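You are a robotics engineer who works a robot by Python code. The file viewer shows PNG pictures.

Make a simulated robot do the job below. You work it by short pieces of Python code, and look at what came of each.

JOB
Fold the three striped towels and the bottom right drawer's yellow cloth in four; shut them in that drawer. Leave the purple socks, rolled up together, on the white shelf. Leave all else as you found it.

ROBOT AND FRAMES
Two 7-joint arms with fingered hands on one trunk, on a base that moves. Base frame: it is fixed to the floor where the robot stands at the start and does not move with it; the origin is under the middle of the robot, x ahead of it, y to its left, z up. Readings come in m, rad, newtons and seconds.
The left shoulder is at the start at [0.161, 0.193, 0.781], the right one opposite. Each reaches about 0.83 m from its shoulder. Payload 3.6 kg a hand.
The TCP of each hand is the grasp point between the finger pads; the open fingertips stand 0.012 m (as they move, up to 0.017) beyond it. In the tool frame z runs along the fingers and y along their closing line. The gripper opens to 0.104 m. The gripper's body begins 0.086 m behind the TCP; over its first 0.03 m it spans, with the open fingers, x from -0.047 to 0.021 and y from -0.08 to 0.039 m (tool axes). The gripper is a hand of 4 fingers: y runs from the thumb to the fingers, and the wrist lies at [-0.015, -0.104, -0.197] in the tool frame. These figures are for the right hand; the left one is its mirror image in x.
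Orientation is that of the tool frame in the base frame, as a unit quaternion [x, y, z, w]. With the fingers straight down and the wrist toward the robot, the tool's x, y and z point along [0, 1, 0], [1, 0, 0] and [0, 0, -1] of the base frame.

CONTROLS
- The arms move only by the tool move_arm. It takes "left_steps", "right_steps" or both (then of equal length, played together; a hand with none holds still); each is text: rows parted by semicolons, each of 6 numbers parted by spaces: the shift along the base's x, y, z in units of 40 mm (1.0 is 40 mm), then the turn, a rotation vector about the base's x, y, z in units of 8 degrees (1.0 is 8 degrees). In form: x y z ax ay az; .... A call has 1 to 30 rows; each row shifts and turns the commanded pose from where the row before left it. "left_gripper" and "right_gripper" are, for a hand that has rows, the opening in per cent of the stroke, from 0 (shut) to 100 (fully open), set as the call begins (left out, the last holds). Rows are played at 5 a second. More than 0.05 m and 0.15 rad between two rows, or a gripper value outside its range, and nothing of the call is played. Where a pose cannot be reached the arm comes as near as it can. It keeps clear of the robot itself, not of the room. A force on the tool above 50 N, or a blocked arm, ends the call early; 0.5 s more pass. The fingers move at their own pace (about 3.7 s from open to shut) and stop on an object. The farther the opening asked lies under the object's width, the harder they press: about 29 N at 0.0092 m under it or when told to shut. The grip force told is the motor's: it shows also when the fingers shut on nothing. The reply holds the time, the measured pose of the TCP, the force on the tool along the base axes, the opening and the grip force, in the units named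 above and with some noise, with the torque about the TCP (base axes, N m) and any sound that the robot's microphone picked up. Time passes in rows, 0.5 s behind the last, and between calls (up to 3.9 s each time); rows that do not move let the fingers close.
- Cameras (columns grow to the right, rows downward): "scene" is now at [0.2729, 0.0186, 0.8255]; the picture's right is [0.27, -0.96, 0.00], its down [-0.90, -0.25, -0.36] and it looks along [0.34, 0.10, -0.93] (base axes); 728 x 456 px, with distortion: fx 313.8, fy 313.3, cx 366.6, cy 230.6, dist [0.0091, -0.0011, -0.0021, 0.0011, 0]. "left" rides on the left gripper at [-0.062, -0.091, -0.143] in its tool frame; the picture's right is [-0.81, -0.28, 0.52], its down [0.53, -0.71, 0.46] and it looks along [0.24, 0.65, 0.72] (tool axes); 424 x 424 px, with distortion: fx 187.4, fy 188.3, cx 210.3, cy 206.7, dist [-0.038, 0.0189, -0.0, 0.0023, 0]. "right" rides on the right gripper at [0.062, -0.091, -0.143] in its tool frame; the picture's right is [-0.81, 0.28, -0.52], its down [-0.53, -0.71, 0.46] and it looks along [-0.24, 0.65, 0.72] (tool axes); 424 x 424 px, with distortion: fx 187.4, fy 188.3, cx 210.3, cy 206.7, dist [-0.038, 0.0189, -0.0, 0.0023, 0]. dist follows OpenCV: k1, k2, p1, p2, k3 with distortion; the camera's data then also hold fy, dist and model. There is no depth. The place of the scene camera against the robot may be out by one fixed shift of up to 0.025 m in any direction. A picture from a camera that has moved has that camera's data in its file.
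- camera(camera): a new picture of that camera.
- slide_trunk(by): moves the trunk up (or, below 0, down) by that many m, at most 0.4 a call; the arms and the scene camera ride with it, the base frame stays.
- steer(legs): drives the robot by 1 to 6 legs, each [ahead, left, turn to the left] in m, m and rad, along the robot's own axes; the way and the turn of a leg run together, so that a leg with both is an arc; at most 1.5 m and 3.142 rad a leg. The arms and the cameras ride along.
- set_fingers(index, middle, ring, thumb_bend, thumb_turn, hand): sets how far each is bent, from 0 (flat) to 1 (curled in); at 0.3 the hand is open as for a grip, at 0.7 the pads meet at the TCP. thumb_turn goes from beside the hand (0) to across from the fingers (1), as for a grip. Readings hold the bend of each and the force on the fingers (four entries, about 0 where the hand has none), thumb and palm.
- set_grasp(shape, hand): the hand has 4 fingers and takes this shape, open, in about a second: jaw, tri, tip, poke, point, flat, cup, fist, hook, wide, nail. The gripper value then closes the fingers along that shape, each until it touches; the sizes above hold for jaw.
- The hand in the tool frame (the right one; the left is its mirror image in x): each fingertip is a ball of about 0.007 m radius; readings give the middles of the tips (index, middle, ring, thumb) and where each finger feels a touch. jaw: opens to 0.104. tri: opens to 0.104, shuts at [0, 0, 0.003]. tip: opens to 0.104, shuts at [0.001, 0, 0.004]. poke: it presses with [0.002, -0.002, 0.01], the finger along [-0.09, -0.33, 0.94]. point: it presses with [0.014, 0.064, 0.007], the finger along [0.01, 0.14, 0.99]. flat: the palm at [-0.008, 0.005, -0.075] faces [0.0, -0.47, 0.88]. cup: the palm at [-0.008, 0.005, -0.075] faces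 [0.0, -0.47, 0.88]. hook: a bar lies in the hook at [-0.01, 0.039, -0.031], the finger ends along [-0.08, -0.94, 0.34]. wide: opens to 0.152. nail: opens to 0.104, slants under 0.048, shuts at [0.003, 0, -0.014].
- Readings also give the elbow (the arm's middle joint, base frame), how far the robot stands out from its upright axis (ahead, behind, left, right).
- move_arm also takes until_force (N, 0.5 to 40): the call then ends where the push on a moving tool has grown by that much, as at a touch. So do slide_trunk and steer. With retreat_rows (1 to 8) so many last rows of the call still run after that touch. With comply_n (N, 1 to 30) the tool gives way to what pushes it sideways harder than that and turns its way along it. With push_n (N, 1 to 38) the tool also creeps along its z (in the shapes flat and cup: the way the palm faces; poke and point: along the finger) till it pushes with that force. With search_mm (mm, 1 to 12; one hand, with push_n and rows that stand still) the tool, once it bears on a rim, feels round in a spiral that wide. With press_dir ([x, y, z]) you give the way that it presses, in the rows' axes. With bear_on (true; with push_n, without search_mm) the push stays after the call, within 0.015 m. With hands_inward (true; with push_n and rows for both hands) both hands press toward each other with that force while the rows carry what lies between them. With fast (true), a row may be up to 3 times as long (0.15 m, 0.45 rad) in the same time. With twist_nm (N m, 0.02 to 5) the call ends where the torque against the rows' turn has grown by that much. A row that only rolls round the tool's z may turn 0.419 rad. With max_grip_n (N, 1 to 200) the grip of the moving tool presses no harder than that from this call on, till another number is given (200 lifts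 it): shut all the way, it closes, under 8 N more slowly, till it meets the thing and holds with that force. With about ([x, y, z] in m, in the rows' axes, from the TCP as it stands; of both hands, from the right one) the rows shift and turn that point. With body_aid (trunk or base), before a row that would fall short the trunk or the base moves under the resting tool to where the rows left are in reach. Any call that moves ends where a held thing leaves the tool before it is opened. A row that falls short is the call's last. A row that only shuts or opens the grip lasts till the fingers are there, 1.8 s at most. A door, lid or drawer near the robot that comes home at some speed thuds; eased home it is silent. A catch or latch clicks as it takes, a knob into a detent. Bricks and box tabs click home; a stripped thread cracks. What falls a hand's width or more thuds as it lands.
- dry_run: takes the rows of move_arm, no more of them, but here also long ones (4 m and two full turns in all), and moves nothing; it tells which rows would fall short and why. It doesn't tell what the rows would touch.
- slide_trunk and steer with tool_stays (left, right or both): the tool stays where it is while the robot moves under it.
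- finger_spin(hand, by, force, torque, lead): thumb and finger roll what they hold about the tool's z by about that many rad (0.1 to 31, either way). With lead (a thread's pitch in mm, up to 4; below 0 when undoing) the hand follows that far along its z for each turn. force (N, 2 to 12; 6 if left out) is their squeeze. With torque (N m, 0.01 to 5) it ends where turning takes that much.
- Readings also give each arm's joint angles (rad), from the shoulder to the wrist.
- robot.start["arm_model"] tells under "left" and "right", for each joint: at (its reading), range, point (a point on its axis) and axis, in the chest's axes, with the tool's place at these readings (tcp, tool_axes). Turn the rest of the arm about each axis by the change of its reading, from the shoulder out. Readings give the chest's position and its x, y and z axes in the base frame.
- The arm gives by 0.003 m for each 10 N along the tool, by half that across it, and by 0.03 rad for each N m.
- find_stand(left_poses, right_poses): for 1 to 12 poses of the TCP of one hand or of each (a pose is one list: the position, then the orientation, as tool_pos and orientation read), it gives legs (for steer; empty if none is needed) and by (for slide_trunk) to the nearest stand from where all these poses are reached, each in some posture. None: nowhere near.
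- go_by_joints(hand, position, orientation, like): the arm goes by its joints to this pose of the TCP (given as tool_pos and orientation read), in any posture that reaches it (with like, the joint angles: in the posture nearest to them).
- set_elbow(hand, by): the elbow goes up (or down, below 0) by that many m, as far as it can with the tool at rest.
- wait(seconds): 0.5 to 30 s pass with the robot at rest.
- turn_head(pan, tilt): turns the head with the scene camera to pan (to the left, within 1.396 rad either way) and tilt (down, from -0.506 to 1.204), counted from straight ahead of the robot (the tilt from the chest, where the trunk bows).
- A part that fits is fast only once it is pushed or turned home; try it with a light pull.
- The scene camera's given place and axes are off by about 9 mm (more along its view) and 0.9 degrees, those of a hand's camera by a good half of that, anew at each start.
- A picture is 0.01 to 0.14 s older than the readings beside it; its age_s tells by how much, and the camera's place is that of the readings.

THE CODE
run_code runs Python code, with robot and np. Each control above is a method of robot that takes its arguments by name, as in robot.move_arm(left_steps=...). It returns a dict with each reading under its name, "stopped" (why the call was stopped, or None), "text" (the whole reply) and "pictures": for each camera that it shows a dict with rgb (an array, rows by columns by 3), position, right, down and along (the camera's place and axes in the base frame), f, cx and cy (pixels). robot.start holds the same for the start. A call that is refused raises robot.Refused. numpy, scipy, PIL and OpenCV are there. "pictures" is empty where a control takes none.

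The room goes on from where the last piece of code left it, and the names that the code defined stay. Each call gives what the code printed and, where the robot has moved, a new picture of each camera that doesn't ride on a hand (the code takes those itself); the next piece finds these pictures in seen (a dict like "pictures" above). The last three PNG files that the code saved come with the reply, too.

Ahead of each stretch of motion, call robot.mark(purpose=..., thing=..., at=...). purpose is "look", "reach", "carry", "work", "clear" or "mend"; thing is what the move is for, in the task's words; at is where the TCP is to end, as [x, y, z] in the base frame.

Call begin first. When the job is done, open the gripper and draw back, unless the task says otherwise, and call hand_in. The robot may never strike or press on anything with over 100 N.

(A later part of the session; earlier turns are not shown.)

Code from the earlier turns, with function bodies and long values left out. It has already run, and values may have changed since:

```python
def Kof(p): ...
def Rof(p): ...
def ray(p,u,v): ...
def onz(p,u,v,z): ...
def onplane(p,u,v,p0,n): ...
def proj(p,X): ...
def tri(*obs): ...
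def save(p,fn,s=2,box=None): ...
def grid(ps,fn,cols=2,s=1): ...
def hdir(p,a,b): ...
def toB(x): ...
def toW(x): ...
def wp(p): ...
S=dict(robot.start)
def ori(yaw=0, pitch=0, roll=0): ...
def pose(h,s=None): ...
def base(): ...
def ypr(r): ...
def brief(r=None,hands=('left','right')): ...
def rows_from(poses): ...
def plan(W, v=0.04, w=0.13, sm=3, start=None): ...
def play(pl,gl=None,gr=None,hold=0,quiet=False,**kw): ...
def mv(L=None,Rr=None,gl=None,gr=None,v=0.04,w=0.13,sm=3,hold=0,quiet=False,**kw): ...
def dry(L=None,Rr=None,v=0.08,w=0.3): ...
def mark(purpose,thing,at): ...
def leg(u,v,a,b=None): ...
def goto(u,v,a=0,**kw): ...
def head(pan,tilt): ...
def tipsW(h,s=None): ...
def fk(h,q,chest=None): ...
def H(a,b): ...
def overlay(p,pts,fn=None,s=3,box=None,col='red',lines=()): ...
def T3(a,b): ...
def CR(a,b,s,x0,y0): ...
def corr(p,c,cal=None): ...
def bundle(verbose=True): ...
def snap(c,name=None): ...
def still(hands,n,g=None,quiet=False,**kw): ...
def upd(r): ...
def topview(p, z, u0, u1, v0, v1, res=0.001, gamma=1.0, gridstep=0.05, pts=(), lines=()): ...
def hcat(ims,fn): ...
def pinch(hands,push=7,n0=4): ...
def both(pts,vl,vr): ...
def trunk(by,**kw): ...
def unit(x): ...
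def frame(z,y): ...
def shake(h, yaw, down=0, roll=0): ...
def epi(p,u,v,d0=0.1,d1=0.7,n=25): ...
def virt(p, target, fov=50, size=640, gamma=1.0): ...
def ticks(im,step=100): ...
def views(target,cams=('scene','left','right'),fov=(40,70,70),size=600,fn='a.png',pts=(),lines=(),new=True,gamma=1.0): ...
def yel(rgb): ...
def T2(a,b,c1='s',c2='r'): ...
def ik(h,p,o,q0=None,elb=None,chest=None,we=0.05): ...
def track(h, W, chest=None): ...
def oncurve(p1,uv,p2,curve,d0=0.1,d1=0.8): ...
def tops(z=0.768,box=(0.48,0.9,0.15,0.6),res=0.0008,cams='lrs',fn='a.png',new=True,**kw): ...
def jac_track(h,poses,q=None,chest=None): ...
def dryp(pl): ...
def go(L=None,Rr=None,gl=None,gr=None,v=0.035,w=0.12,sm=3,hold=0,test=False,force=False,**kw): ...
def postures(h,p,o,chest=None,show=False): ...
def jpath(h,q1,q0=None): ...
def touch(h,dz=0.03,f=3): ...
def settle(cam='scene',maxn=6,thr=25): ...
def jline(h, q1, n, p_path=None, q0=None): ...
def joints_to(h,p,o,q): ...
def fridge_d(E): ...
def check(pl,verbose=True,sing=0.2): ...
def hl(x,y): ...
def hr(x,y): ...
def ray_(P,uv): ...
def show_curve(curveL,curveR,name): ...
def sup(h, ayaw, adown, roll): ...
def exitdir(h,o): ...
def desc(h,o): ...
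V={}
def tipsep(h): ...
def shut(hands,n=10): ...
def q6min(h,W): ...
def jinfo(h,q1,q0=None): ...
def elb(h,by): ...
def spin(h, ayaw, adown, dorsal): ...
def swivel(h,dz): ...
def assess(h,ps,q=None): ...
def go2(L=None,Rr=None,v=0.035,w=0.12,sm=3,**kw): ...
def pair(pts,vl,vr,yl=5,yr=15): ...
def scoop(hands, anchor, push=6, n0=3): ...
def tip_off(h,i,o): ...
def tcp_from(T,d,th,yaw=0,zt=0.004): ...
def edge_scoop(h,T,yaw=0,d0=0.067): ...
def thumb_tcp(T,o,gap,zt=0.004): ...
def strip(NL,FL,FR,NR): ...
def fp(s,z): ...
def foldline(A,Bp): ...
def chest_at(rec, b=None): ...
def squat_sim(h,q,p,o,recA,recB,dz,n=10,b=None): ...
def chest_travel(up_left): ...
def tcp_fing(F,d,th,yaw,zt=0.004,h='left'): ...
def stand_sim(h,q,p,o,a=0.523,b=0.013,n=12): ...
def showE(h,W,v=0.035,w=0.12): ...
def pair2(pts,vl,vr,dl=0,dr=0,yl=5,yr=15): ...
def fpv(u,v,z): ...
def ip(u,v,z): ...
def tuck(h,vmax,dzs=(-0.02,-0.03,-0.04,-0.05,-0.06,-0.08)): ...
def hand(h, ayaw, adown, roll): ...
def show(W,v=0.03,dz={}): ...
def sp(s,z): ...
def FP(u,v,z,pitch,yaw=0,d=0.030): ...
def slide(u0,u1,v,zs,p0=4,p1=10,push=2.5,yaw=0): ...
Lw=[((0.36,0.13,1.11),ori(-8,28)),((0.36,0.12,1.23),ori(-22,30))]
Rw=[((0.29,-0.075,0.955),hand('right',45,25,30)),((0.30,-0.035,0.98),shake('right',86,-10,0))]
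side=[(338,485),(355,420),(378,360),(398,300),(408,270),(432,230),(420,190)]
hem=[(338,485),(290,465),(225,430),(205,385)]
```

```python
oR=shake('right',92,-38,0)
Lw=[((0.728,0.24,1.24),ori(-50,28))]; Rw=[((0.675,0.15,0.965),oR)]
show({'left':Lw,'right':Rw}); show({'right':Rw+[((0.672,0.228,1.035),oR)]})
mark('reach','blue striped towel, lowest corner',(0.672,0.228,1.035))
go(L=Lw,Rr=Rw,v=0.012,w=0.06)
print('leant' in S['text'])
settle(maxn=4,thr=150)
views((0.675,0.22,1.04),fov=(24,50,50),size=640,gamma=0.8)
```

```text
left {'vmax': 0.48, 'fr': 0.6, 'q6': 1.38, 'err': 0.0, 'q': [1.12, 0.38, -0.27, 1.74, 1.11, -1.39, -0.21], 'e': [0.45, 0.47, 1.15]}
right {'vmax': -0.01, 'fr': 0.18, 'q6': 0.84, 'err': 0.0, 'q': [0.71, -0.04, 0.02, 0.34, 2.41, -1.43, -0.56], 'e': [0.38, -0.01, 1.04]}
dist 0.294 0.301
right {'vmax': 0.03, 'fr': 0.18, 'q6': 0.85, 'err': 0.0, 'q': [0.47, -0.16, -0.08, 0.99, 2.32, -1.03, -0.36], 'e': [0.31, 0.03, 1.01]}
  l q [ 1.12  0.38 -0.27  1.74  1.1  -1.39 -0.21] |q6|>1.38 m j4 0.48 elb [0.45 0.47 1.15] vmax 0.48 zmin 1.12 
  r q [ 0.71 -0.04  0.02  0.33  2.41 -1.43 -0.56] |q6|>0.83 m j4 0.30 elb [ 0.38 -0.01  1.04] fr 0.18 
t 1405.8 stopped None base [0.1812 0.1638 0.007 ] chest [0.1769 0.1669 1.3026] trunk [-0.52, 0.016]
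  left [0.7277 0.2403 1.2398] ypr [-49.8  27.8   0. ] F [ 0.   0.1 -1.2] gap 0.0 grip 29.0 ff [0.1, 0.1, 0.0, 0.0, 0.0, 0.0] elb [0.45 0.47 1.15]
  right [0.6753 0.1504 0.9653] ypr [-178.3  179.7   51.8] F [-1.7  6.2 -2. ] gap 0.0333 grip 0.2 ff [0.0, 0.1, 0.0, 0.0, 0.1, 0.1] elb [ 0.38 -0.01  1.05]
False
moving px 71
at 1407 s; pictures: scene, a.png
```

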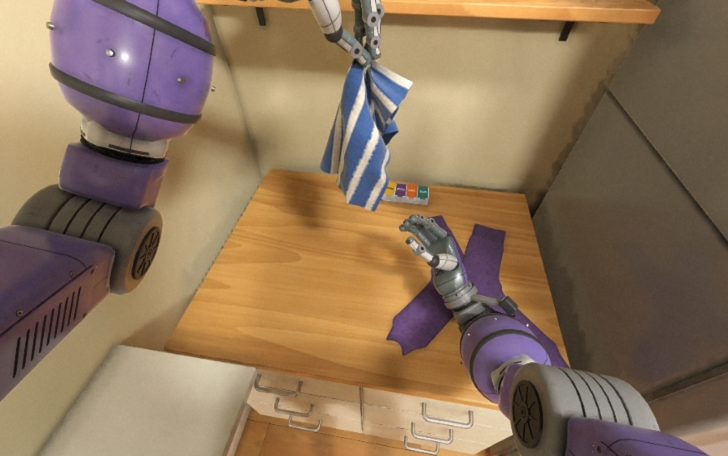

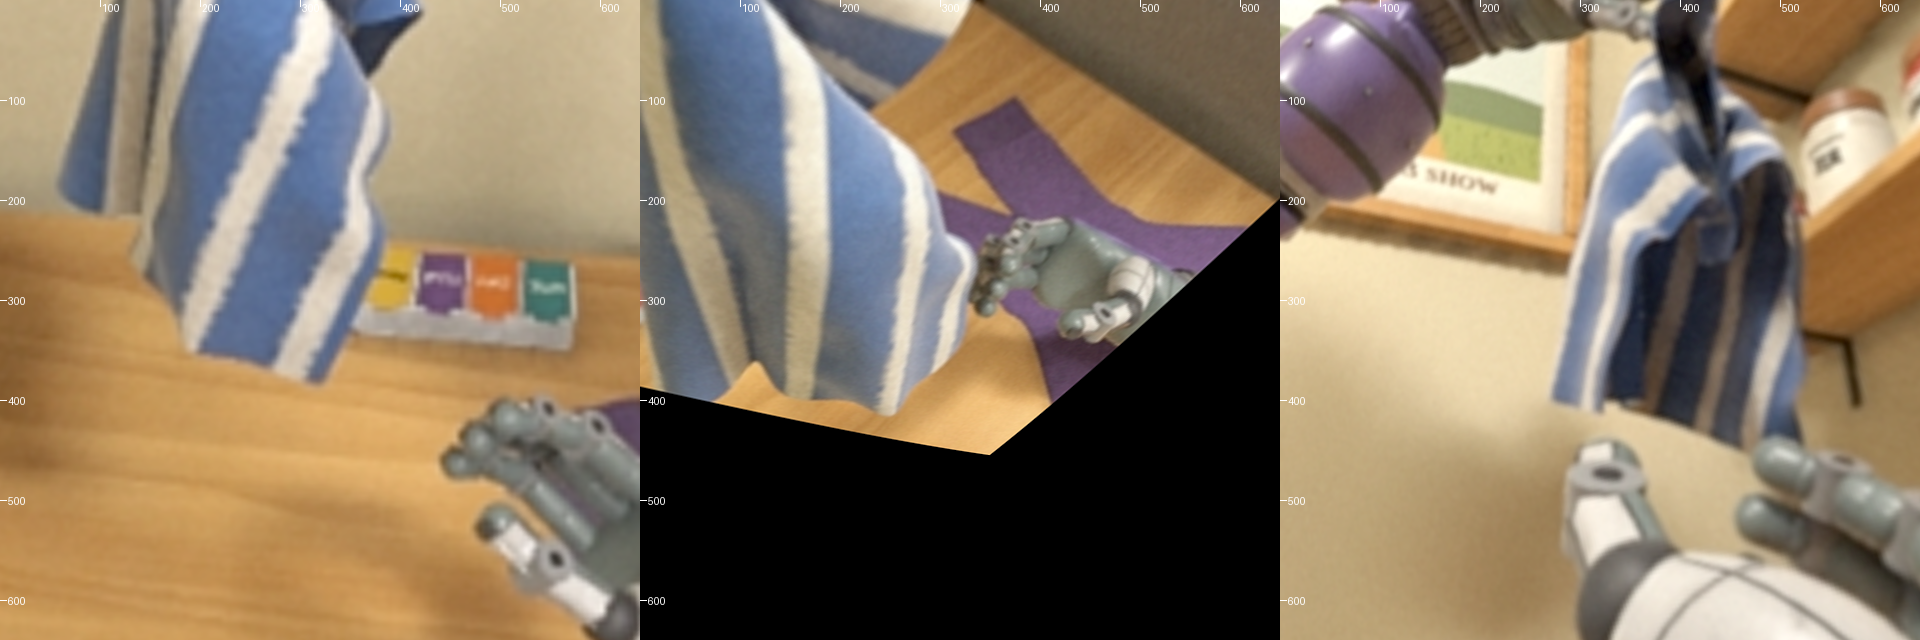

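```python
for n_,obs in [('corner',((V['s'],325,384),(V['r'],324,413))),('A end',((V['s'],290,375),(V['r'],305,411),(V['l'],297,368))),('B end',((V['s'],194,351),(V['l'],248,413),(V['r'],272,403))),
   ('side bend',((V['s'],385,250),(V['r'],352,255),(V['l'],336,275)))]:
    X,e=tri(*obs); print(n_,np.round(X,3),e)
side=[(324,413),(332,350),(343,300),(352,255),(385,232),(415,190)]
for px in [(345,345),(365,300),(382,260)]: print(px,[(x.round(3).tolist(),d) for x,d in oncurve(V['s'],px,V['r'],side)])
print(tipsW('right').round(3), proj(V['r'],tipsW('right')).round(), proj(V['s'],tipsW('right')).round(),proj(V['l'],tipsW('right')).round())
```

```text
corner [0.678 0.219 1.004] [0.0016, 0.0016]
A end [0.676 0.234 1.008] [0.0032, 0.0016, 0.0019]
B end [0.673 0.267 1.02 ] [0.0026, 0.0019, 0.0012]
side bend [0.682 0.203 1.062] [0.0062, 0.001, 0.0055]
(345, 345) [([0.677, 0.211, 1.027], np.float64(0.4))]
(365, 300) [([0.679, 0.205, 1.047], np.float64(0.5))]
(382, 260) [([0.684, 0.2, 1.062], np.float64(0.4))]
[[0.699 0.151 0.973]
 [0.699 0.16  0.959]
 [0.699 0.167 0.944]
 [0.65  0.151 0.967]] [[495. 461.]
 [478. 516.]
 [470. 576.]
 [326. 468.]] [[505. 421.]
 [478. 444.]
 [459. 468.]
 [498. 529.]] [[371. 263.]
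 [360. 285.]
 [351. 304.]
 [435. 322.]]
at 1407 s; pictures: none, as the robot has not moved
```

```python
T=np.array([0.677,0.236,1.036]); z=oR.as_matrix()[:,2]
go(Rr=[(T-0.055*z,oR),(T,oR)],v=[0.02,0.012])
views(T,fov=(20,45,55),size=600,gamma=0.8,pts=[T])
```

```text
r q [ 0.49 -0.19 -0.06  0.95  2.29 -1.04 -0.37] |q6|>1.04 m j2 0.21 elb [0.32 0.04 1.02] fr 0.23 
t 1409.6 stopped None base [0.1811 0.1638 0.007 ] chest [0.1768 0.1667 1.3025] trunk [-0.52, 0.016]
  right [0.6767 0.2365 1.0363] ypr [-177.7 -179.6   52. ] F [-1.7  6.5 -2.1] gap 0.0333 grip 0.1 ff [0.1, 0.0, 0.1, 0.1, 0.1, 0.0] elb [ 0.32 -0.    1.01]
at 1410 s; pictures: scene, a.png
```

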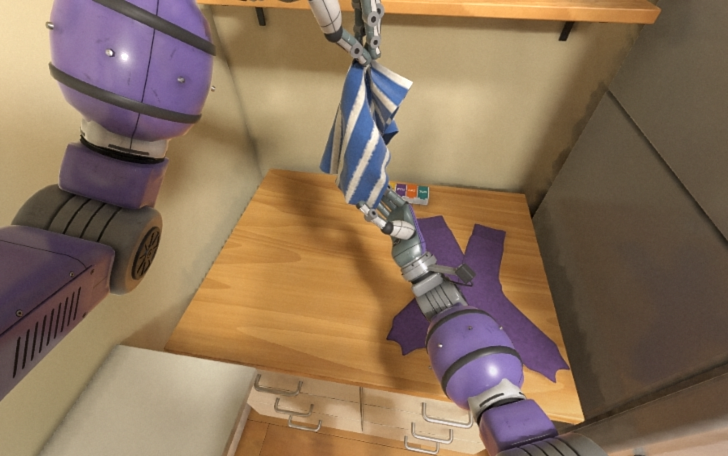

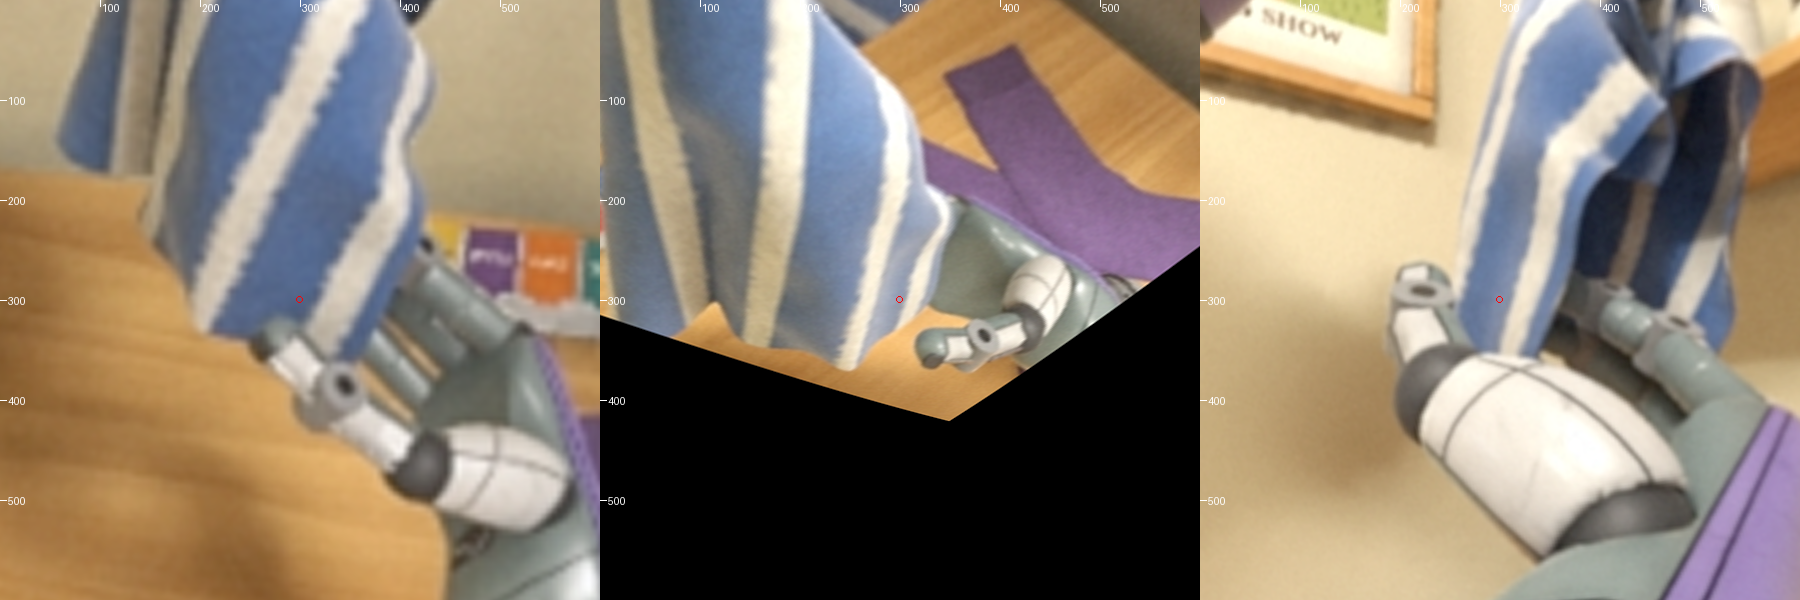

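```python
go(Rr=[(T+[0,-0.001,0.002],oR)],v=0.004,gr=0,hold=7,max_grip_n=200); print(tipsep('right'))
print(desc('right',oR),desc('right',ori(75,8,-32)),desc('left',pose('left')[1]))
Rp=[((0.70,0.21,1.07),hand('right',50,-5,85)),((0.74,0.22,1.115),hand('right',50,18,45)),((0.77,0.245,1.155),hand('right',50,32,0)),((0.775,0.27,1.175),ori(78,8,-32))]
Lp=[((0.735,0.29,1.225),hand('left',-40,18,15)),((0.745,0.365,1.17),hand('left',-25,14,35)),((0.74,0.40,1.10),hand('left',-10,14,55)),((0.72,0.42,1.05),hand('left',4,16,70))]
for dz in ({},{'right':0.01},{'right':0.02,'left':-0.03},{'right':-0.005,'left':-0.05}): pl=show({'left':Lp,'right':Rp},dz=dz)
print(np.linalg.norm(pose('left')[0]-pose('right')[0]))
```

```text
r q [ 0.52 -0.04 -0.37  0.97  2.69 -0.93 -0.52] |q6|>0.93 m j5 0.18 elb [ 0.32 -0.    1.01] fr 0.25 
t 1411.9 stopped None base [0.1811 0.1638 0.007 ] chest [0.1768 0.1668 1.3025] trunk [-0.52, 0.016]
  right [0.6769 0.235  1.037 ] ypr [-177.7 -179.6   52. ] F [-1.6  6.3 -2.3] gap 0.0 grip 29.3 ff [0.0, 0.1, 0.0, 0.0, 0.0, 0.0] elb [ 0.32 -0.    1.01]
[0.0083 0.0054 0.0047]
[ 48. -29. 115.] [ 47.  37. -41.] [-50.  25.  -0.]
left {'vmax': 0.48, 'fr': 0.58, 'q6': 0.87, 'err': 0.0, 'q': [0.33, -0.13, 0.38, 2.0, 0.31, -0.87, 0.77], 'e': [0.26, 0.33, 0.99]}
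right {'vmax': -0.01, 'fr': 0.03, 'q6': 0.01, 'err': 0.0, 'q': [2.26, 0.12, -2.26, 1.35, 2.15, -0.24, -0.61], 'e': [0.48, -0.04, 1.43]}
dist 0.15 0.209
left {'vmax': 0.48, 'fr': 0.58, 'q6': 0.87, 'err': 0.0, 'q': [0.33, -0.13, 0.38, 2.0, 0.31, -0.87, 0.77], 'e': [0.26, 0.33, 0.99]}
right {'vmax': -0.02, 'fr': 0.03, 'q6': 0.01, 'err': 0.0, 'q': [2.3, 0.09, -2.34, 1.35, 2.38, -0.2, -0.78], 'e': [0.48, -0.03, 1.44]}
dist 0.15 0.209
left {'vmax': 0.38, 'fr': 0.5, 'q6': 0.97, 'err': 0.0, 'q': [0.47, -0.39, 0.63, 2.0, 0.35, -0.97, 0.39], 'e': [0.3, 0.26, 1.02]}
right {'vmax': -0.02, 'fr': 0.03, 'q6': 0.01, 'err': 0.0, 'q': [2.3, 0.09, -2.34, 1.35, 2.38, -0.2, -0.78], 'e': [0.48, -0.03, 1.44]}
dist 0.15 0.209
left {'vmax': 0.38, 'fr': 0.5, 'q6': 0.97, 'err': 0.0, 'q': [0.47, -0.39, 0.63, 2.0, 0.35, -0.97, 0.39], 'e': [0.3, 0.26, 1.02]}
right {'vmax': -0.0, 'fr': 0.03, 'q6': 0.01, 'err': 0.0, 'q': [2.24, 0.14, -2.22, 1.35, 2.04, -0.27, -0.54], 'e': [0.48, -0.05, 1.43]}
dist 0.15 0.209
0.2093420645737498
at 1412 s; pictures: scene
```

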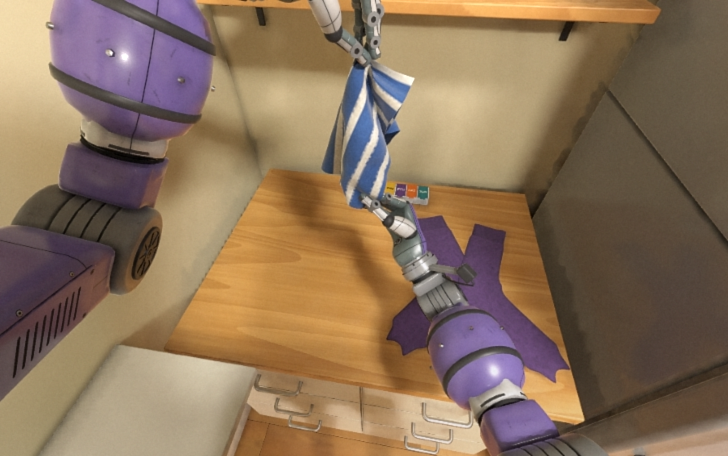

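```python
def trace(h,W,q=None,v=0.03,step=3):
    pl=plan({h:W},v,0.12,3); T=jac_track(h,pl[h][1:],q)
    for t in T[::step]+[T[-1]]: print(np.round(t[0],2),np.round(t[2][3],2),'err %.3f'%t[1])
for yw,pos in [(72,(0.75,0.28,1.175)),(82,(0.74,0.28,1.175)),(82,(0.76,0.30,1.175)),(92,(0.73,0.29,1.175))]:
    pos=np.array(pos); p0=pose('right')[0]
    Rp=[(p0+(pos-p0)*0.35,hand('right',(48+2*yw)/3,-8,90)),(p0+(pos-p0)*0.65,hand('right',yw,10,48)),(p0+(pos-p0)*0.88,hand('right',yw,26,0)),(pos,hand('right',yw,36,-40))]
    print(yw,pos,ypr(Rp[-1][1])); show({'right':Rp})
trace('right',Rp)
```

```text
72 [0.75  0.28  1.175] [ 98.3   9.5 -31.3]
right {'vmax': -0.01, 'fr': 0.11, 'q6': 0.59, 'err': 0.0, 'q': [1.61, 0.26, -1.2, 1.26, 1.63, -0.94, -1.07], 'e': [0.51, -0.08, 1.26]}
82 [0.74  0.28  1.175] [108.3   9.5 -31.3]
right {'vmax': -0.01, 'fr': 0.14, 'q6': 0.76, 'err': 0.0, 'q': [1.56, 0.21, -1.06, 1.17, 1.7, -1.11, -1.32], 'e': [0.51, -0.06, 1.25]}
82 [0.76  0.3   1.175] [108.3   9.5 -31.3]
right {'vmax': -0.01, 'fr': 0.15, 'q6': 0.77, 'err': 0.0, 'q': [1.6, 0.1, -1.07, 0.97, 1.73, -1.11, -1.41], 'e': [0.51, -0.03, 1.26]}
92 [0.73  0.29  1.175] [118.3   9.5 -31.3]
right {'vmax': -0.01, 'fr': 0.16, 'q6': 0.87, 'err': 0.0, 'q': [1.56, 0.13, -1.0, 1.03, 1.78, -1.25, -1.53], 'e': [0.51, -0.04, 1.25]}
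[ 0.53 -0.02 -0.39  0.98  2.67 -0.92 -0.5 ] [ 0.33 -0.01  1.01] err 0.000
[ 0.7   0.14 -0.56  1.04  2.53 -0.87 -0.34] [ 0.37 -0.05  1.04] err 0.000
[ 0.93  0.22 -0.72  0.99  2.39 -0.94 -0.23] [ 0.42 -0.07  1.09] err 0.000
[ 1.11  0.19 -0.78  0.88  2.28 -1.08 -0.38] [ 0.46 -0.06  1.13] err 0.000
[ 1.27  0.15 -0.84  0.8   2.18 -1.17 -0.55] [ 0.48 -0.05  1.17] err 0.000
[ 1.37  0.13 -0.88  0.79  2.08 -1.21 -0.75] [ 0.49 -0.04  1.2 ] err 0.000
[ 1.44  0.13 -0.92  0.86  1.98 -1.21 -0.93] [ 0.5  -0.04  1.22] err 0.000
[ 1.49  0.13 -0.95  0.93  1.89 -1.21 -1.13] [ 0.5  -0.04  1.23] err 0.000
[ 1.54  0.12 -0.98  0.98  1.83 -1.25 -1.38] [ 0.51 -0.04  1.25] err 0.000
[ 1.56  0.13 -1.    1.03  1.78 -1.25 -1.53] [ 0.51 -0.04  1.25] err 0.000
[ 1.56  0.13 -1.    1.03  1.78 -1.25 -1.53] [ 0.51 -0.04  1.25] err 0.000
at 1412 s; pictures: none, as the robot has not moved
```

```python
yw=86; pos=np.array((0.76,0.30,1.175)); p0=pose('right')[0]
Rp=[(p0+(pos-p0)*0.35,hand('right',(48+2*yw)/3,-8,90)),(p0+(pos-p0)*0.65,hand('right',yw,10,48)),(p0+(pos-p0)*0.88,hand('right',yw,26,0)),(pos,hand('right',yw,36,-40))]
Lp=[((0.735,0.325,1.225),hand('left',-38,18,15)),((0.74,0.41,1.18),hand('left',-22,14,35)),((0.73,0.455,1.11),hand('left',-8,14,55)),((0.705,0.455,1.05),hand('left',6,16,68))]
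pl=show({'left':Lp,'right':Rp}); n=len(pl['left']); k=n//2
p1={h:pl[h][:k+1] for h in pl}; p2={h:pl[h][k:] for h in pl}
assert check(pl) and dryp(pl)
mark('work','blue striped towel: hang it from its corner',pos)
play(p1); print('leant' in S['text'])
a=assess('right',p2['right']); b=assess('left',p2['left']); print(a['fr'],b['vmax'])
if a['fr']>0.11 and b['vmax']<0.56: play(p2,gl=36); print('leant' in S['text'])
```

```text
left {'vmax': 0.5, 'fr': 0.6, 'q6': 0.89, 'err': 0.0, 'q': [0.3, -0.09, 0.44, 2.03, 0.36, -0.89, 0.73], 'e': [0.26, 0.35, 0.99]}
right {'vmax': -0.01, 'fr': 0.16, 'q6': 0.82, 'err': 0.0, 'q': [1.6, 0.06, -1.03, 0.88, 1.77, -1.18, -1.52], 'e': [0.51, -0.02, 1.26]}
dist 0.139 0.209
  l q [ 0.3  -0.09  0.44  2.03  0.36 -0.89  0.73] |q6|>0.89 m j2 0.32 elb [0.26 0.35 0.99] vmax 0.50 zmin 0.99 
  r q [ 1.6   0.06 -1.03  0.88  1.77 -1.18 -1.52] |q6|>0.82 m j5 0.20 elb [ 0.51 -0.02  1.26] fr 0.16 
t 1416.3 stopped None base [0.1811 0.1638 0.007 ] chest [0.1766 0.1666 1.3028] trunk [-0.52, 0.016]
  left [0.7391 0.4132 1.1741] ypr [-11.1  36.5 -35.2] F [ 0.2 -1.  -1. ] gap 0.0 grip 29.4 ff [0.0, 0.0, 0.0, 0.1, 0.1, 0.0] elb [0.34 0.49 1.05]
  right [0.7328 0.2778 1.1292] ypr [76.3 37.5 42.9] F [-1.7  2.4 -0.9] gap 0.0 grip 29.2 ff [0.0, 0.1, 0.0, 0.0, 0.0, 0.1] elb [ 0.49 -0.04  1.18]
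False
0.1879663710489652 0.48269024477921096
t 1419.8 stopped None base [0.1811 0.1638 0.007 ] chest [0.1766 0.1667 1.3027] trunk [-0.52, 0.016]
  left [0.7059 0.455  1.0505] ypr [ 39.6  16.7 -63.2] F [ 0.8 -1.4 -0.4] gap 0.0382 grip 0.1 ff [0.0, 0.0, 0.1, 0.0, 0.0, 0.0] elb [0.24 0.39 0.99]
  right [0.7603 0.2992 1.1757] ypr [112.4   9.  -31.2] F [-1.3 -0.4  1.5] gap 0.0 grip 29.6 ff [0.0, 0.0, 0.0, 0.1, 0.0, 0.0] elb [ 0.51 -0.02  1.27]
False
at 1420 s; pictures: scene
```

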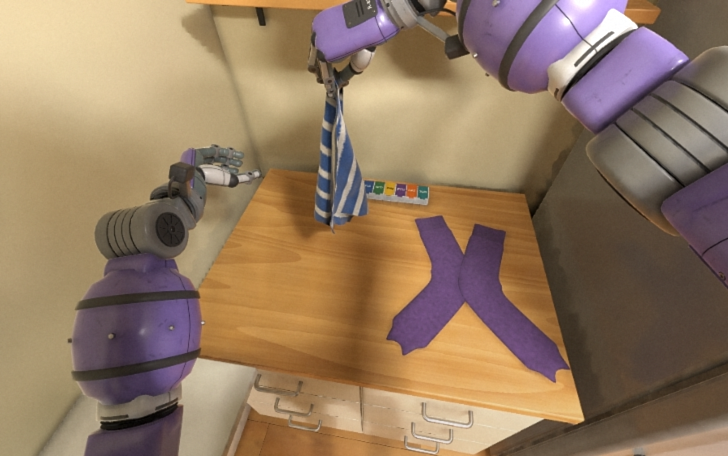

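```python
mark('reach','blue striped towel, second corner',(0.72,0.32,0.94))
go2(L=[((0.655,0.345,0.945),shake('left',-14,14,5))],v=0.025,gl=30)
settle(maxn=5,thr=120)
views((0.735,0.31,0.96),fov=(28,60,50),size=640,gamma=0.8)
```

```text
l q [-0.05 -0.36  0.09  1.82 -1.45 -0.25  2.5 ] |q6|>0.22 m j2 0.04 elb [0.15 0.25 1.01] vmax 0.38 zmin 0.99 
t 1423.6 stopped None base [0.1811 0.1638 0.007 ] chest [0.1767 0.1667 1.3026] trunk [-0.52, 0.016]
  left [0.6541 0.3445 0.9455] ypr [ 55.8  19.3 -75.4] F [ 2.2 -1.6 -0.2] gap 0.0315 grip 0.0 ff [0.1, 0.0, 0.1, 0.0, 0.1, 0.0] elb [0.16 0.39 0.99]
moving px 1326
moving px 846
moving px 468
moving px 149
moving px 0
at 1427 s; pictures: scene, a.png
```

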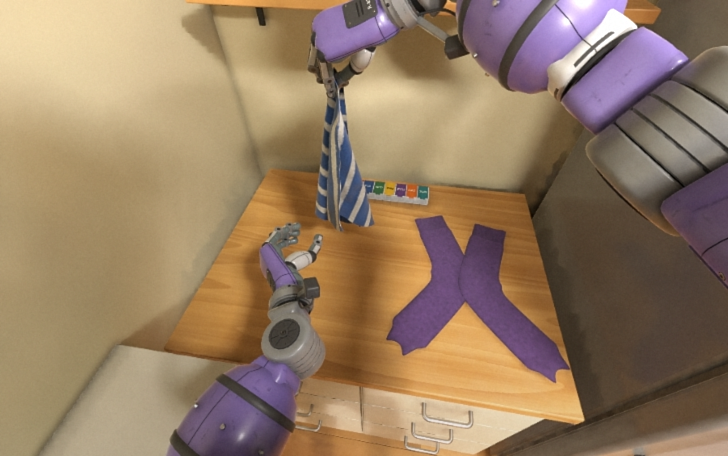

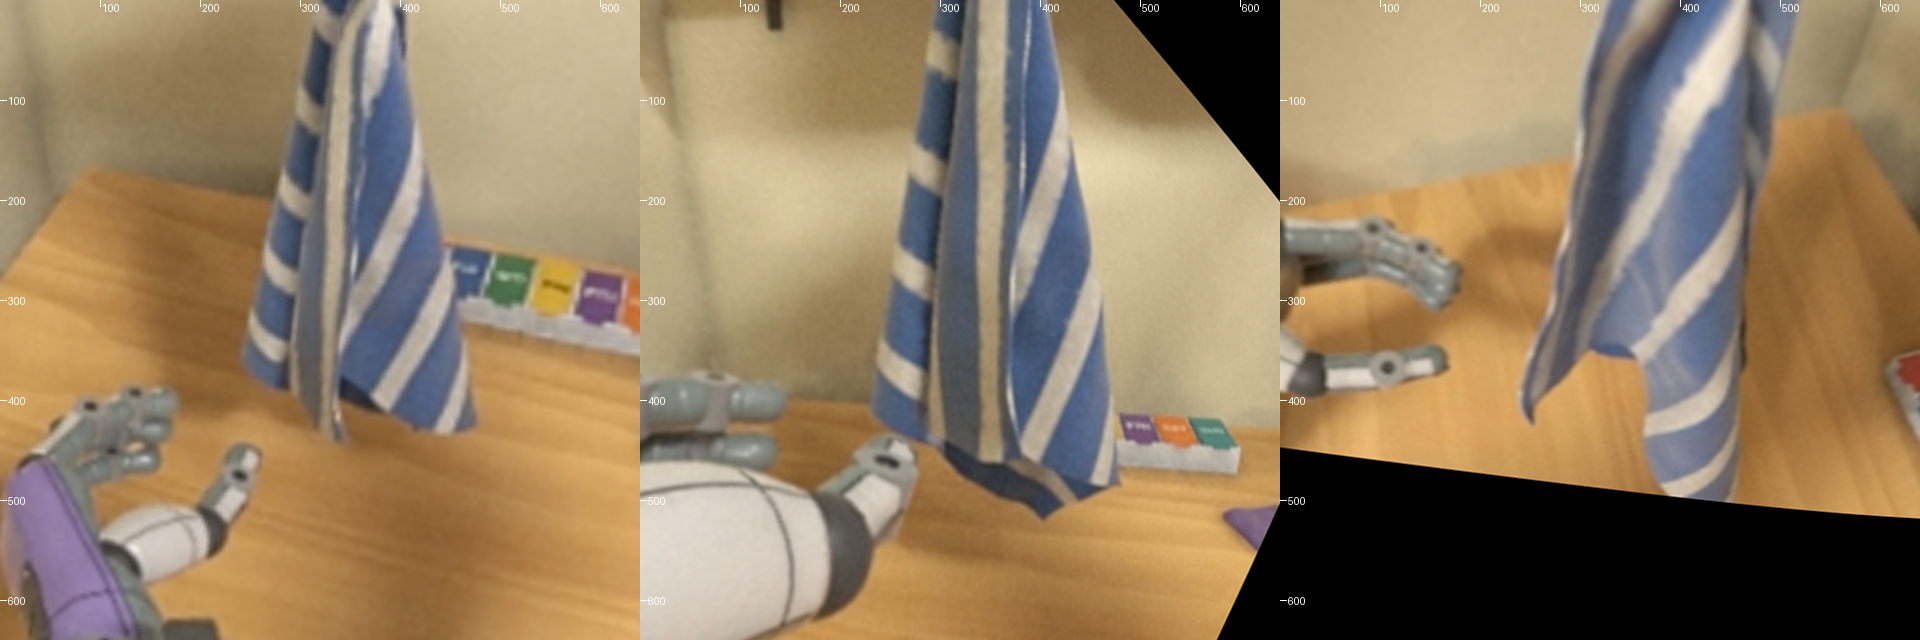

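```python
for n_,obs in [('corner',((V['s'],348,440),(V['l'],381,459),(V['r'],253,426))),('A end',((V['s'],332,440),(V['l'],351,461),(V['r'],246,414))),('B end',((V['s'],297,392),(V['l'],295,437),(V['r'],308,352))),
   ('left lobe',((V['s'],244,360),(V['l'],233,413)))]:
    X,e=tri(*obs); print(n_,np.round(X,3),e)
edgeS=[(348,440),(338,400),(340,350),(350,290),(356,230)]
for px in [(374,430),(370,380),(369,320),(374,250)]: print(px,[(x.round(3).tolist(),d) for x,d in oncurve(V['l'],px,V['s'],edgeS)[:1]])
edgeR=[(253,426),(240,395),(255,345),(275,290),(285,220),(300,130)]
for px in [(374,430),(370,380),(369,320),(374,250)]: print(px,[(x.round(3).tolist(),d) for x,d in oncurve(V['l'],px,V['r'],edgeR)[:1]])
print(S['left_joint angles'])
```

```text
corner [0.693 0.282 0.922] [0.0024, 0.0012, 0.0014]
A end [0.692 0.29  0.921] [0.0022, 0.0019, 0.0025]
B end [0.732 0.321 0.906] [0.0012, 0.0012, 0.0006]
left lobe [0.747 0.355 0.907] [0.001, 0.001]
(374, 430) [([0.693, 0.284, 0.932], np.float64(0.3))]
(370, 380) [([0.688, 0.286, 0.954], np.float64(0.4))]
(369, 320) [([0.691, 0.287, 0.974], np.float64(0.4))]
(374, 250) [([0.694, 0.286, 0.998], np.float64(0.2))]
(374, 430) [([0.692, 0.284, 0.933], np.float64(0.9))]
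(370, 380) [([0.691, 0.286, 0.953], np.float64(0.6))]
(369, 320) [([0.696, 0.287, 0.973], np.float64(0.3))]
(374, 250) [([0.702, 0.286, 0.996], np.float64(0.9))]
[0.003, 0.124, -0.326, 1.824, -1.264, -0.761, 2.716]
at 1427 s; pictures: none, as the robot has not moved
```

```python
for psi,pos in [(87,(0.775,0.30,1.175)),(80,(0.785,0.305,1.175))]:
    show({'right':[(pos,ori(psi,9,-31))]})
for yw in (-10,0,10):
    show({'left':[((0.74,0.33,0.948),shake('left',yw,18,5))]})
```

```text
right {'vmax': -0.02, 'fr': 0.18, 'q6': 0.91, 'err': 0.0, 'q': [1.63, 0.16, -1.2, 1.19, 1.39, -0.91, -0.8], 'e': [0.51, -0.05, 1.27]}
right {'vmax': -0.02, 'fr': 0.19, 'q6': 0.88, 'err': 0.0, 'q': [1.65, 0.13, -1.25, 1.18, 1.27, -0.88, -0.6], 'e': [0.51, -0.04, 1.27]}
left {'vmax': 0.38, 'fr': 0.49, 'q6': 0.77, 'err': 0.0, 'q': [0.29, -0.0, -0.31, 1.56, -1.19, -0.84, 2.58], 'e': [0.25, 0.35, 0.99]}
left {'vmax': 0.38, 'fr': 0.46, 'q6': 0.79, 'err': 0.0, 'q': [0.34, -0.12, -0.3, 1.45, -1.36, -0.99, 2.67], 'e': [0.27, 0.32, 1.0]}
left {'vmax': 0.38, 'fr': 0.42, 'q6': 0.79, 'err': 0.0, 'q': [0.42, -0.21, -0.27, 1.31, -1.48, -1.15, 2.77], 'e': [0.29, 0.29, 1.01]}
at 1427 s; pictures: none, as the robot has not moved
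```

```python
oL=shake('left',0,16,4)
go(L=[((0.665,0.325,0.948),oL)],Rr=[((0.78,0.302,1.175),ori(82,9,-31))],w=0.05,v=0.008)
print('leant' in S['text'])
settle(maxn=5,thr=120)
views((0.725,0.325,0.955),fov=(24,55,45),size=640,gamma=0.8)
```

```text
l q [ 0.1  -0.1  -0.35  1.69 -1.43 -1.01  2.71] |q6|>0.77 m j7 0.29 elb [0.2  0.32 0.99] vmax 0.39 zmin 0.99 
  r q [ 1.64  0.15 -1.23  1.2   1.3  -0.89 -0.65] |q6|>0.89 m j2 0.47 elb [ 0.51 -0.04  1.27] fr 0.19 
t 1429.8 stopped None base [0.1811 0.1638 0.007 ] chest [0.1769 0.1668 1.3023] trunk [-0.52, 0.016]
  left [0.6653 0.3257 0.9477] ypr [ 74.7  14.7 -73.5] F [ 2.3 -1.1  0.5] gap 0.0315 grip 0.0 ff [0.0, 0.0, 0.0, 0.0, 0.1, 0.0] elb [0.21 0.36 0.99]
  right [0.7795 0.3024 1.1751] ypr [ 82.    9.1 -31.1] F [-1.2 -1.8  1.1] gap 0.0 grip 29.2 ff [0.0, 0.0, 0.1, 0.1, 0.0, 0.0] elb [ 0.51 -0.04  1.27]
False
moving px 1143
moving px 1268
moving px 787
moving px 60
at 1432 s; pictures: scene, a.png
```

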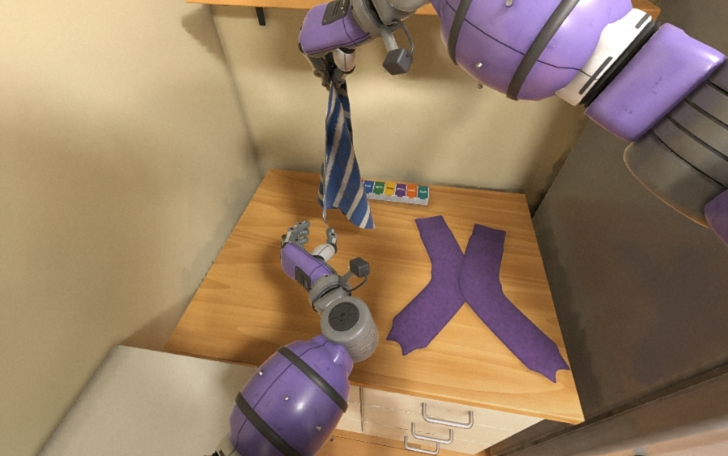

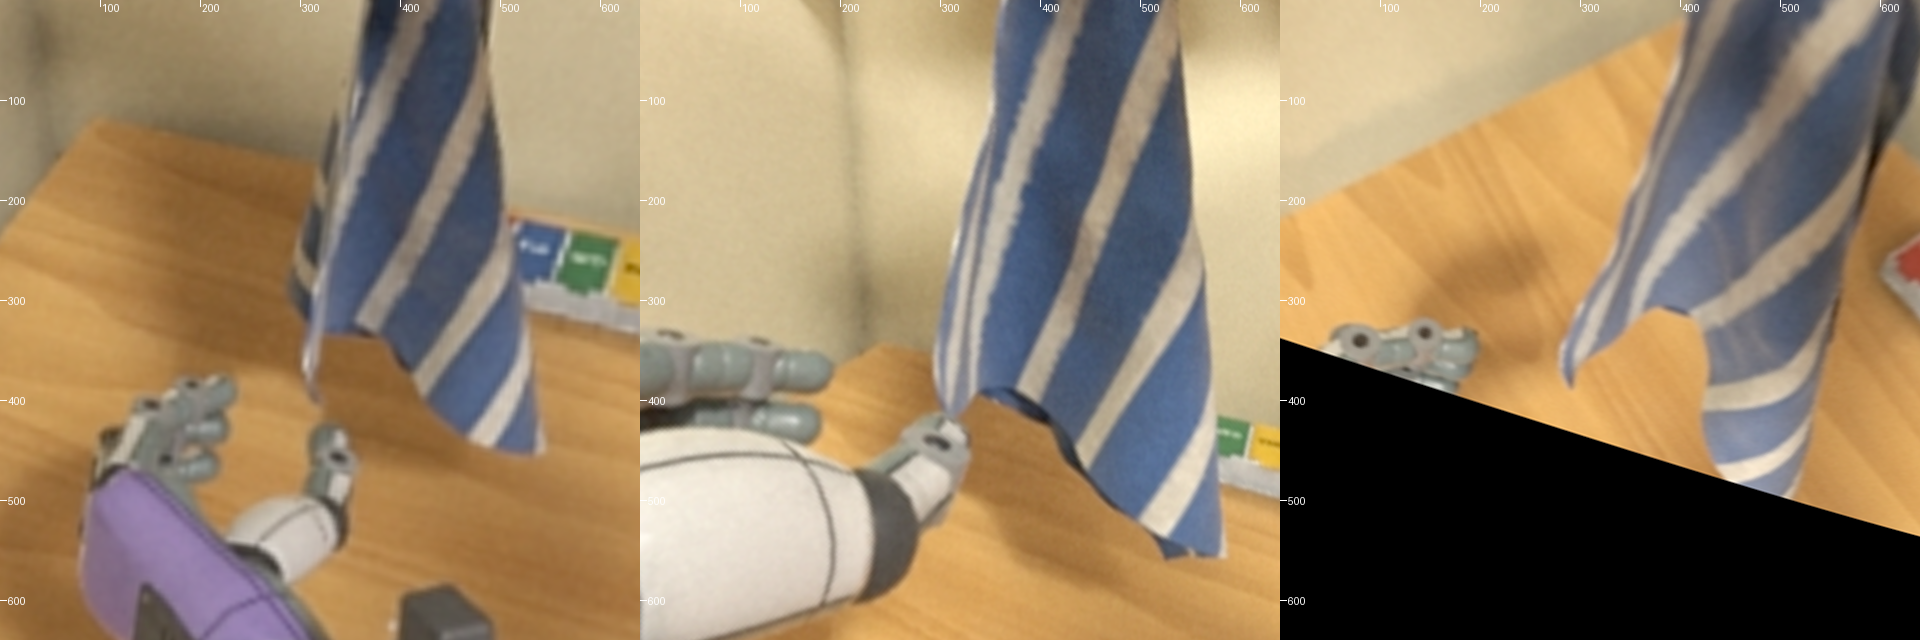

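```python
for n_,obs in [('corner',((V['s'],320,403),(V['l'],312,424),(V['r'],292,389))),('B end',((V['l'],331,398),(V['r'],358,314))),('C end',((V['s'],368,328),(V['l'],390,394),(V['r'],417,320))),('A end',((V['l'],308,408),(V['r'],298,362)))]:
    X,e=tri(*obs); print(n_,np.round(X,3),e)
edgeR=[(292,389),(278,350),(295,305),(320,265),(340,215),(362,170),(380,110)]
for px in [(302,400),(294,350),(298,310),(312,240)]: print(px,[(x.round(3).tolist(),d) for x,d in oncurve(V['l'],px,V['r'],edgeR)[:1]])
print(tipsW('left').round(3))
```

```text
corner [0.704 0.316 0.926] [0.0015, 0.0004, 0.0011]
B end [0.757 0.337 0.905] [0.0004, 0.0004]
C end [0.781 0.32  0.9  ] [0.0009, 0.001, 0.0004]
A end [0.713 0.324 0.925] [0.0007, 0.0007]
(302, 400) [([0.704, 0.32, 0.934], np.float64(0.2))]
(294, 350) [([0.703, 0.323, 0.952], np.float64(0.5))]
(298, 310) [([0.704, 0.322, 0.966], np.float64(0.2))]
(312, 240) [([0.706, 0.317, 0.989], np.float64(0.4))]
[[0.672 0.348 0.955]
 [0.667 0.349 0.937]
 [0.658 0.35  0.922]
 [0.667 0.302 0.945]]
at 1432 s; pictures: none, as the robot has not moved
```

```python
T=np.array([0.728,0.329,0.944]); oL=shake('left',3,16,4)
go(L=[((0.70,0.324,0.946),oL),(T,oL)],v=0.011)
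views(T,fov=(20,50,40),size=560,gamma=0.8,pts=[T])
```

```text
l q [ 0.37 -0.03 -0.45  1.43 -1.31 -1.17  2.8 ] |q6|>1.17 m j7 0.20 elb [0.28 0.34 1.  ] vmax 0.36 zmin 0.99 
t 1434.5 stopped None base [0.1811 0.1638 0.007 ] chest [0.1764 0.1668 1.3027] trunk [-0.52, 0.016]
  left [0.7278 0.3291 0.9438] ypr [ 79.4  13.1 -73.4] F [ 2.3 -1.1  0.5] gap 0.0315 grip 0.0 ff [0.0, 0.0, 0.1, 0.1, 0.0, 0.1] elb [0.28 0.35 1.  ]
at 1434 s; pictures: scene, a.png
```

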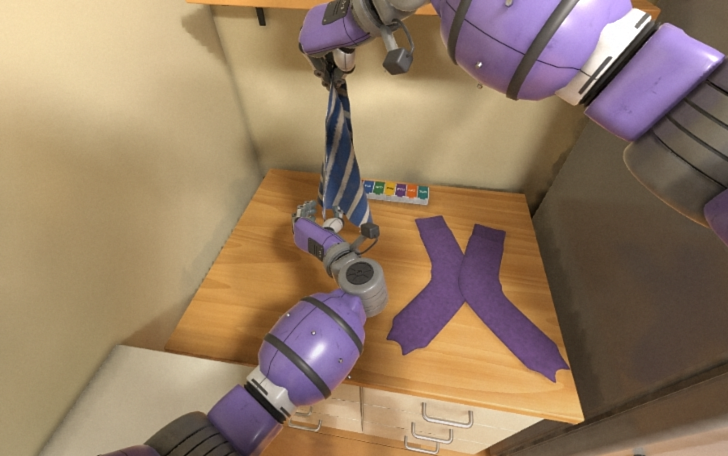

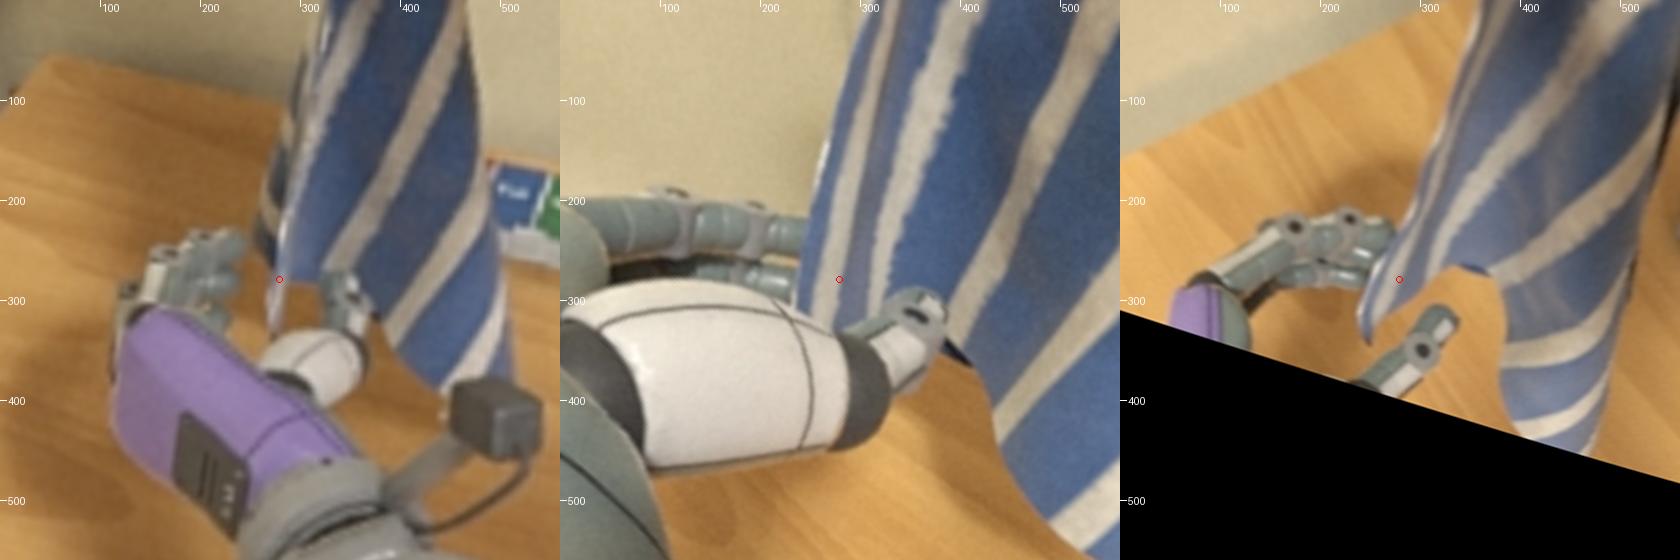

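```python
shut(['left'],7)
Rp=[((0.765,0.285,1.165),ori(65,13,-22)),((0.725,0.26,1.135),ori(40,20,-10)),((0.665,0.246,1.09),ori(15,25,0))]
Lp=[((0.70,0.385,0.975),hand('left',25,22,55)),((0.675,0.445,1.03),hand('left',12,27,25)),((0.665,0.483,1.09),ori(5,25,0))]
for dz in ({},{'right':-0.03},{'right':-0.05},{'right':-0.08}): pl=show({'left':Lp,'right':Rp},dz=dz)
```

```text
t 1437.6 stopped None base [0.1811 0.1638 0.007 ] chest [0.1765 0.1668 1.3027] trunk [-0.52, 0.016]
  left [0.7276 0.3289 0.9439] ypr [ 79.4  13.1 -73.4] F [ 2.3 -1.4  2. ] gap 0.0 grip 29.1 ff [0.0, 0.0, 0.0, 0.0, 0.1, 0.1] elb [0.28 0.35 1.  ]
  tipsep left [0.0102 0.0061 0.0063]
left {'vmax': 0.65, 'fr': 0.45, 'q6': 0.98, 'err': 0.0, 'q': [0.5, 1.25, -0.42, 2.2, 0.39, -0.98, 1.04], 'e': [0.25, 0.65, 1.2]}
right {'vmax': -0.04, 'fr': 0.13, 'q6': 0.88, 'err': 0.0, 'q': [1.21, 0.3, -1.25, 2.0, 0.11, -1.48, 1.15], 'e': [0.46, -0.09, 1.15]}
dist 0.213 0.238
left {'vmax': 0.65, 'fr': 0.45, 'q6': 0.98, 'err': 0.0, 'q': [0.5, 1.25, -0.42, 2.2, 0.39, -0.98, 1.04], 'e': [0.25, 0.65, 1.2]}
right {'vmax': -0.03, 'fr': 0.15, 'q6': 1.0, 'err': 0.0, 'q': [1.02, 0.22, -1.06, 2.0, 0.01, -1.49, 0.94], 'e': [0.44, -0.07, 1.1]}
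dist 0.213 0.238
left {'vmax': 0.65, 'fr': 0.45, 'q6': 0.98, 'err': 0.0, 'q': [0.5, 1.25, -0.42, 2.2, 0.39, -0.98, 1.04], 'e': [0.25, 0.65, 1.2]}
right {'vmax': -0.02, 'fr': 0.18, 'q6': 1.09, 'err': 0.0, 'q': [0.88, 0.13, -0.91, 2.0, -0.08, -1.49, 0.76], 'e': [0.41, -0.04, 1.07]}
dist 0.213 0.238
left {'vmax': 0.65, 'fr': 0.45, 'q6': 0.98, 'err': 0.0, 'q': [0.5, 1.25, -0.42, 2.2, 0.39, -0.98, 1.04], 'e': [0.25, 0.65, 1.2]}
right {'vmax': 0.03, 'fr': 0.24, 'q6': 1.25, 'err': 0.0, 'q': [0.64, -0.1, -0.67, 2.0, -0.24, -1.43, 0.41], 'e': [0.35, 0.03, 1.03]}
dist 0.213 0.238
at 1438 s; pictures: scene
```

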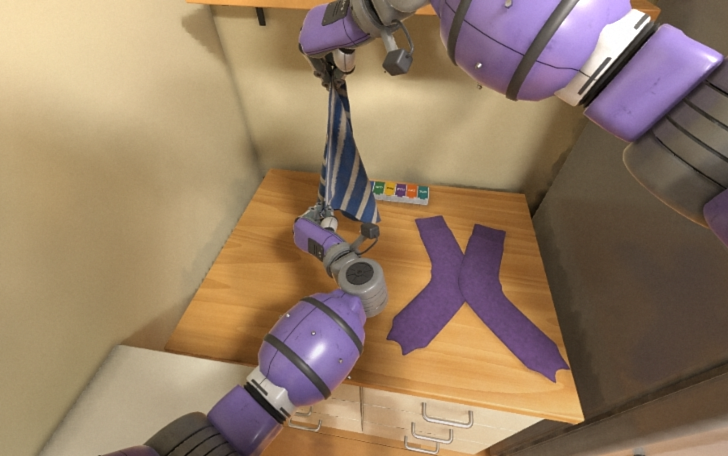

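```python
def staged(W,v=0.03,w=0.12,lim=0.50,frl=0.15,**kw):
    # play a path, pausing to lower an elbow where the model says it would come too near the wall or fridge
    pl=plan(W,v,w,3); n=len(next(iter(pl.values()))); i=0
    for it in range(6):
        k=n-1; who=None
        for h in pl:
            T=jac_track(h,pl[h][i+1:])
            for j,t in enumerate(T):
                e=t[2][3]; bad=(e[1]>lim) if h=='left' else (fridge_d(np.array([e]))<frl)
                if bad:
                    if i+j<k: k=i+j; who=h
                    break
        if k>i:
            seg={h:[pose(h)]+pl[h][i+1:k+1] for h in pl}
            assert check(seg) and dryp(seg)
            play(seg,quiet=(k<n-1),**kw); kw.pop('gl',None); kw.pop('gr',None); i=k
            if 'leant' in S['text'] or S['stopped']: print('STOP',S['text'][-300:]); return
        if i>=n-1: return
        best=None
        for dz in (-0.01,-0.02,-0.03,-0.04,-0.06,-0.08,-0.11):
            q,d=swivel(who,dz); a=assess(who,pl[who][i:],q); best=d
            if (a['vmax']<lim if who=='left' else a['fr']>frl): break
        if abs(best)<0.006: print('cannot lower',who); lim+=0.03; frl-=0.015; continue
        elb(who,float(round(best,3)))
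mark('work','blue striped towel: spread it between the hands',(0.665,0.483,1.09))
elb('right',-0.05)
staged({'left':Lp,'right':Rp})
views((0.67,0.365,0.99),fov=(50,110,110),size=600,fn='a.png',gamma=0.8)
```

```text
right elbow [ 0.501 -0.017  1.224] [1.459, 0.051, -0.906, 1.199, 1.051, -1.084, -0.749] None
  l q [ 0.29  0.46 -0.4   2.   -0.47 -1.15  1.86] |q6|>1.12 m j7 0.25 elb [0.25 0.49 1.02] vmax 0.49 zmin 0.99 
  r q [ 1.35  0.12 -0.89  1.44  0.8  -1.15 -0.2 ] |q6|>1.09 m j2 0.46 elb [ 0.49 -0.04  1.19] fr 0.19 
left elbow [0.23  0.423 0.994] [0.211, 0.22, -0.188, 2.005, -0.497, -1.028, 1.593] None
  l q [ 0.23  0.42 -0.18  2.09 -0.26 -1.09  1.39] |q6|>1.06 m j4 0.42 elb [0.23 0.48 1.01] vmax 0.48 zmin 1.00 
  r q [ 1.27  0.15 -0.87  1.58  0.65 -1.19  0.02] |q6|>1.17 m j2 0.54 elb [ 0.48 -0.05  1.17] fr 0.18 
left elbow [0.228 0.408 0.991] [0.202, 0.154, 0.002, 2.089, -0.237, -1.011, 1.07] None
  l q [ 0.25  0.44  0.01  2.17  0.07 -1.15  0.83] |q6|>1.07 m j4 0.35 elb [0.24 0.49 1.02] vmax 0.49 zmin 1.00 
  r q [ 1.13  0.17 -0.86  1.76  0.41 -1.28  0.34] |q6|>1.22 m j2 0.56 elb [ 0.46 -0.06  1.13] fr 0.17 
left elbow [0.248 0.423 0.997] [0.271, 0.19, 0.15, 2.166, 0.054, -1.173, 0.545] None
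  l q [ 0.33  0.45  0.15  2.2   0.3  -1.27  0.33] |q6|>1.21 m j4 0.32 elb [0.26 0.5  1.03] vmax 0.50 zmin 1.00 
  r q [ 0.94  0.15 -0.89  1.96  0.05 -1.43  0.67] |q6|>1.33 m j2 0.55 elb [ 0.42 -0.05  1.08] fr 0.18 
left elbow [0.274 0.456 1.011] [0.363, 0.29, 0.239, 2.197, 0.279, -1.319, 0.159] None
  l q [ 0.39  0.37  0.24  2.2   0.36 -1.36  0.09] |q6|>1.35 m j4 0.31 elb [0.28 0.48 1.02] vmax 0.48 zmin 1.02 
  r q [ 0.87  0.13 -0.91  2.   -0.08 -1.49  0.76] |q6|>1.47 m j4 0.51 elb [ 0.41 -0.04  1.07] fr 0.19 
t 1451.1 stopped None base [0.1812 0.1638 0.007 ] chest [0.1769 0.1667 1.3025] trunk [-0.52, 0.016]
  left [0.665  0.4828 1.09  ] ypr [ 5.  24.8  0. ] F [ 1.4 -2.8 -0.3] gap 0.0 grip 29.0 ff [0.0, 0.0, 0.0, 0.0, 0.0, 0.0] elb [0.28 0.48 1.02]
  right [0.6641 0.2469 1.0895] ypr [14.9 25.   0.2] F [-1.2  1.   0.9] gap 0.0 grip 28.8 ff [0.1, 0.1, 0.1, 0.0, 0.1, 0.1] elb [ 0.41 -0.04  1.07]
at 1452 s; pictures: scene, a.png
```

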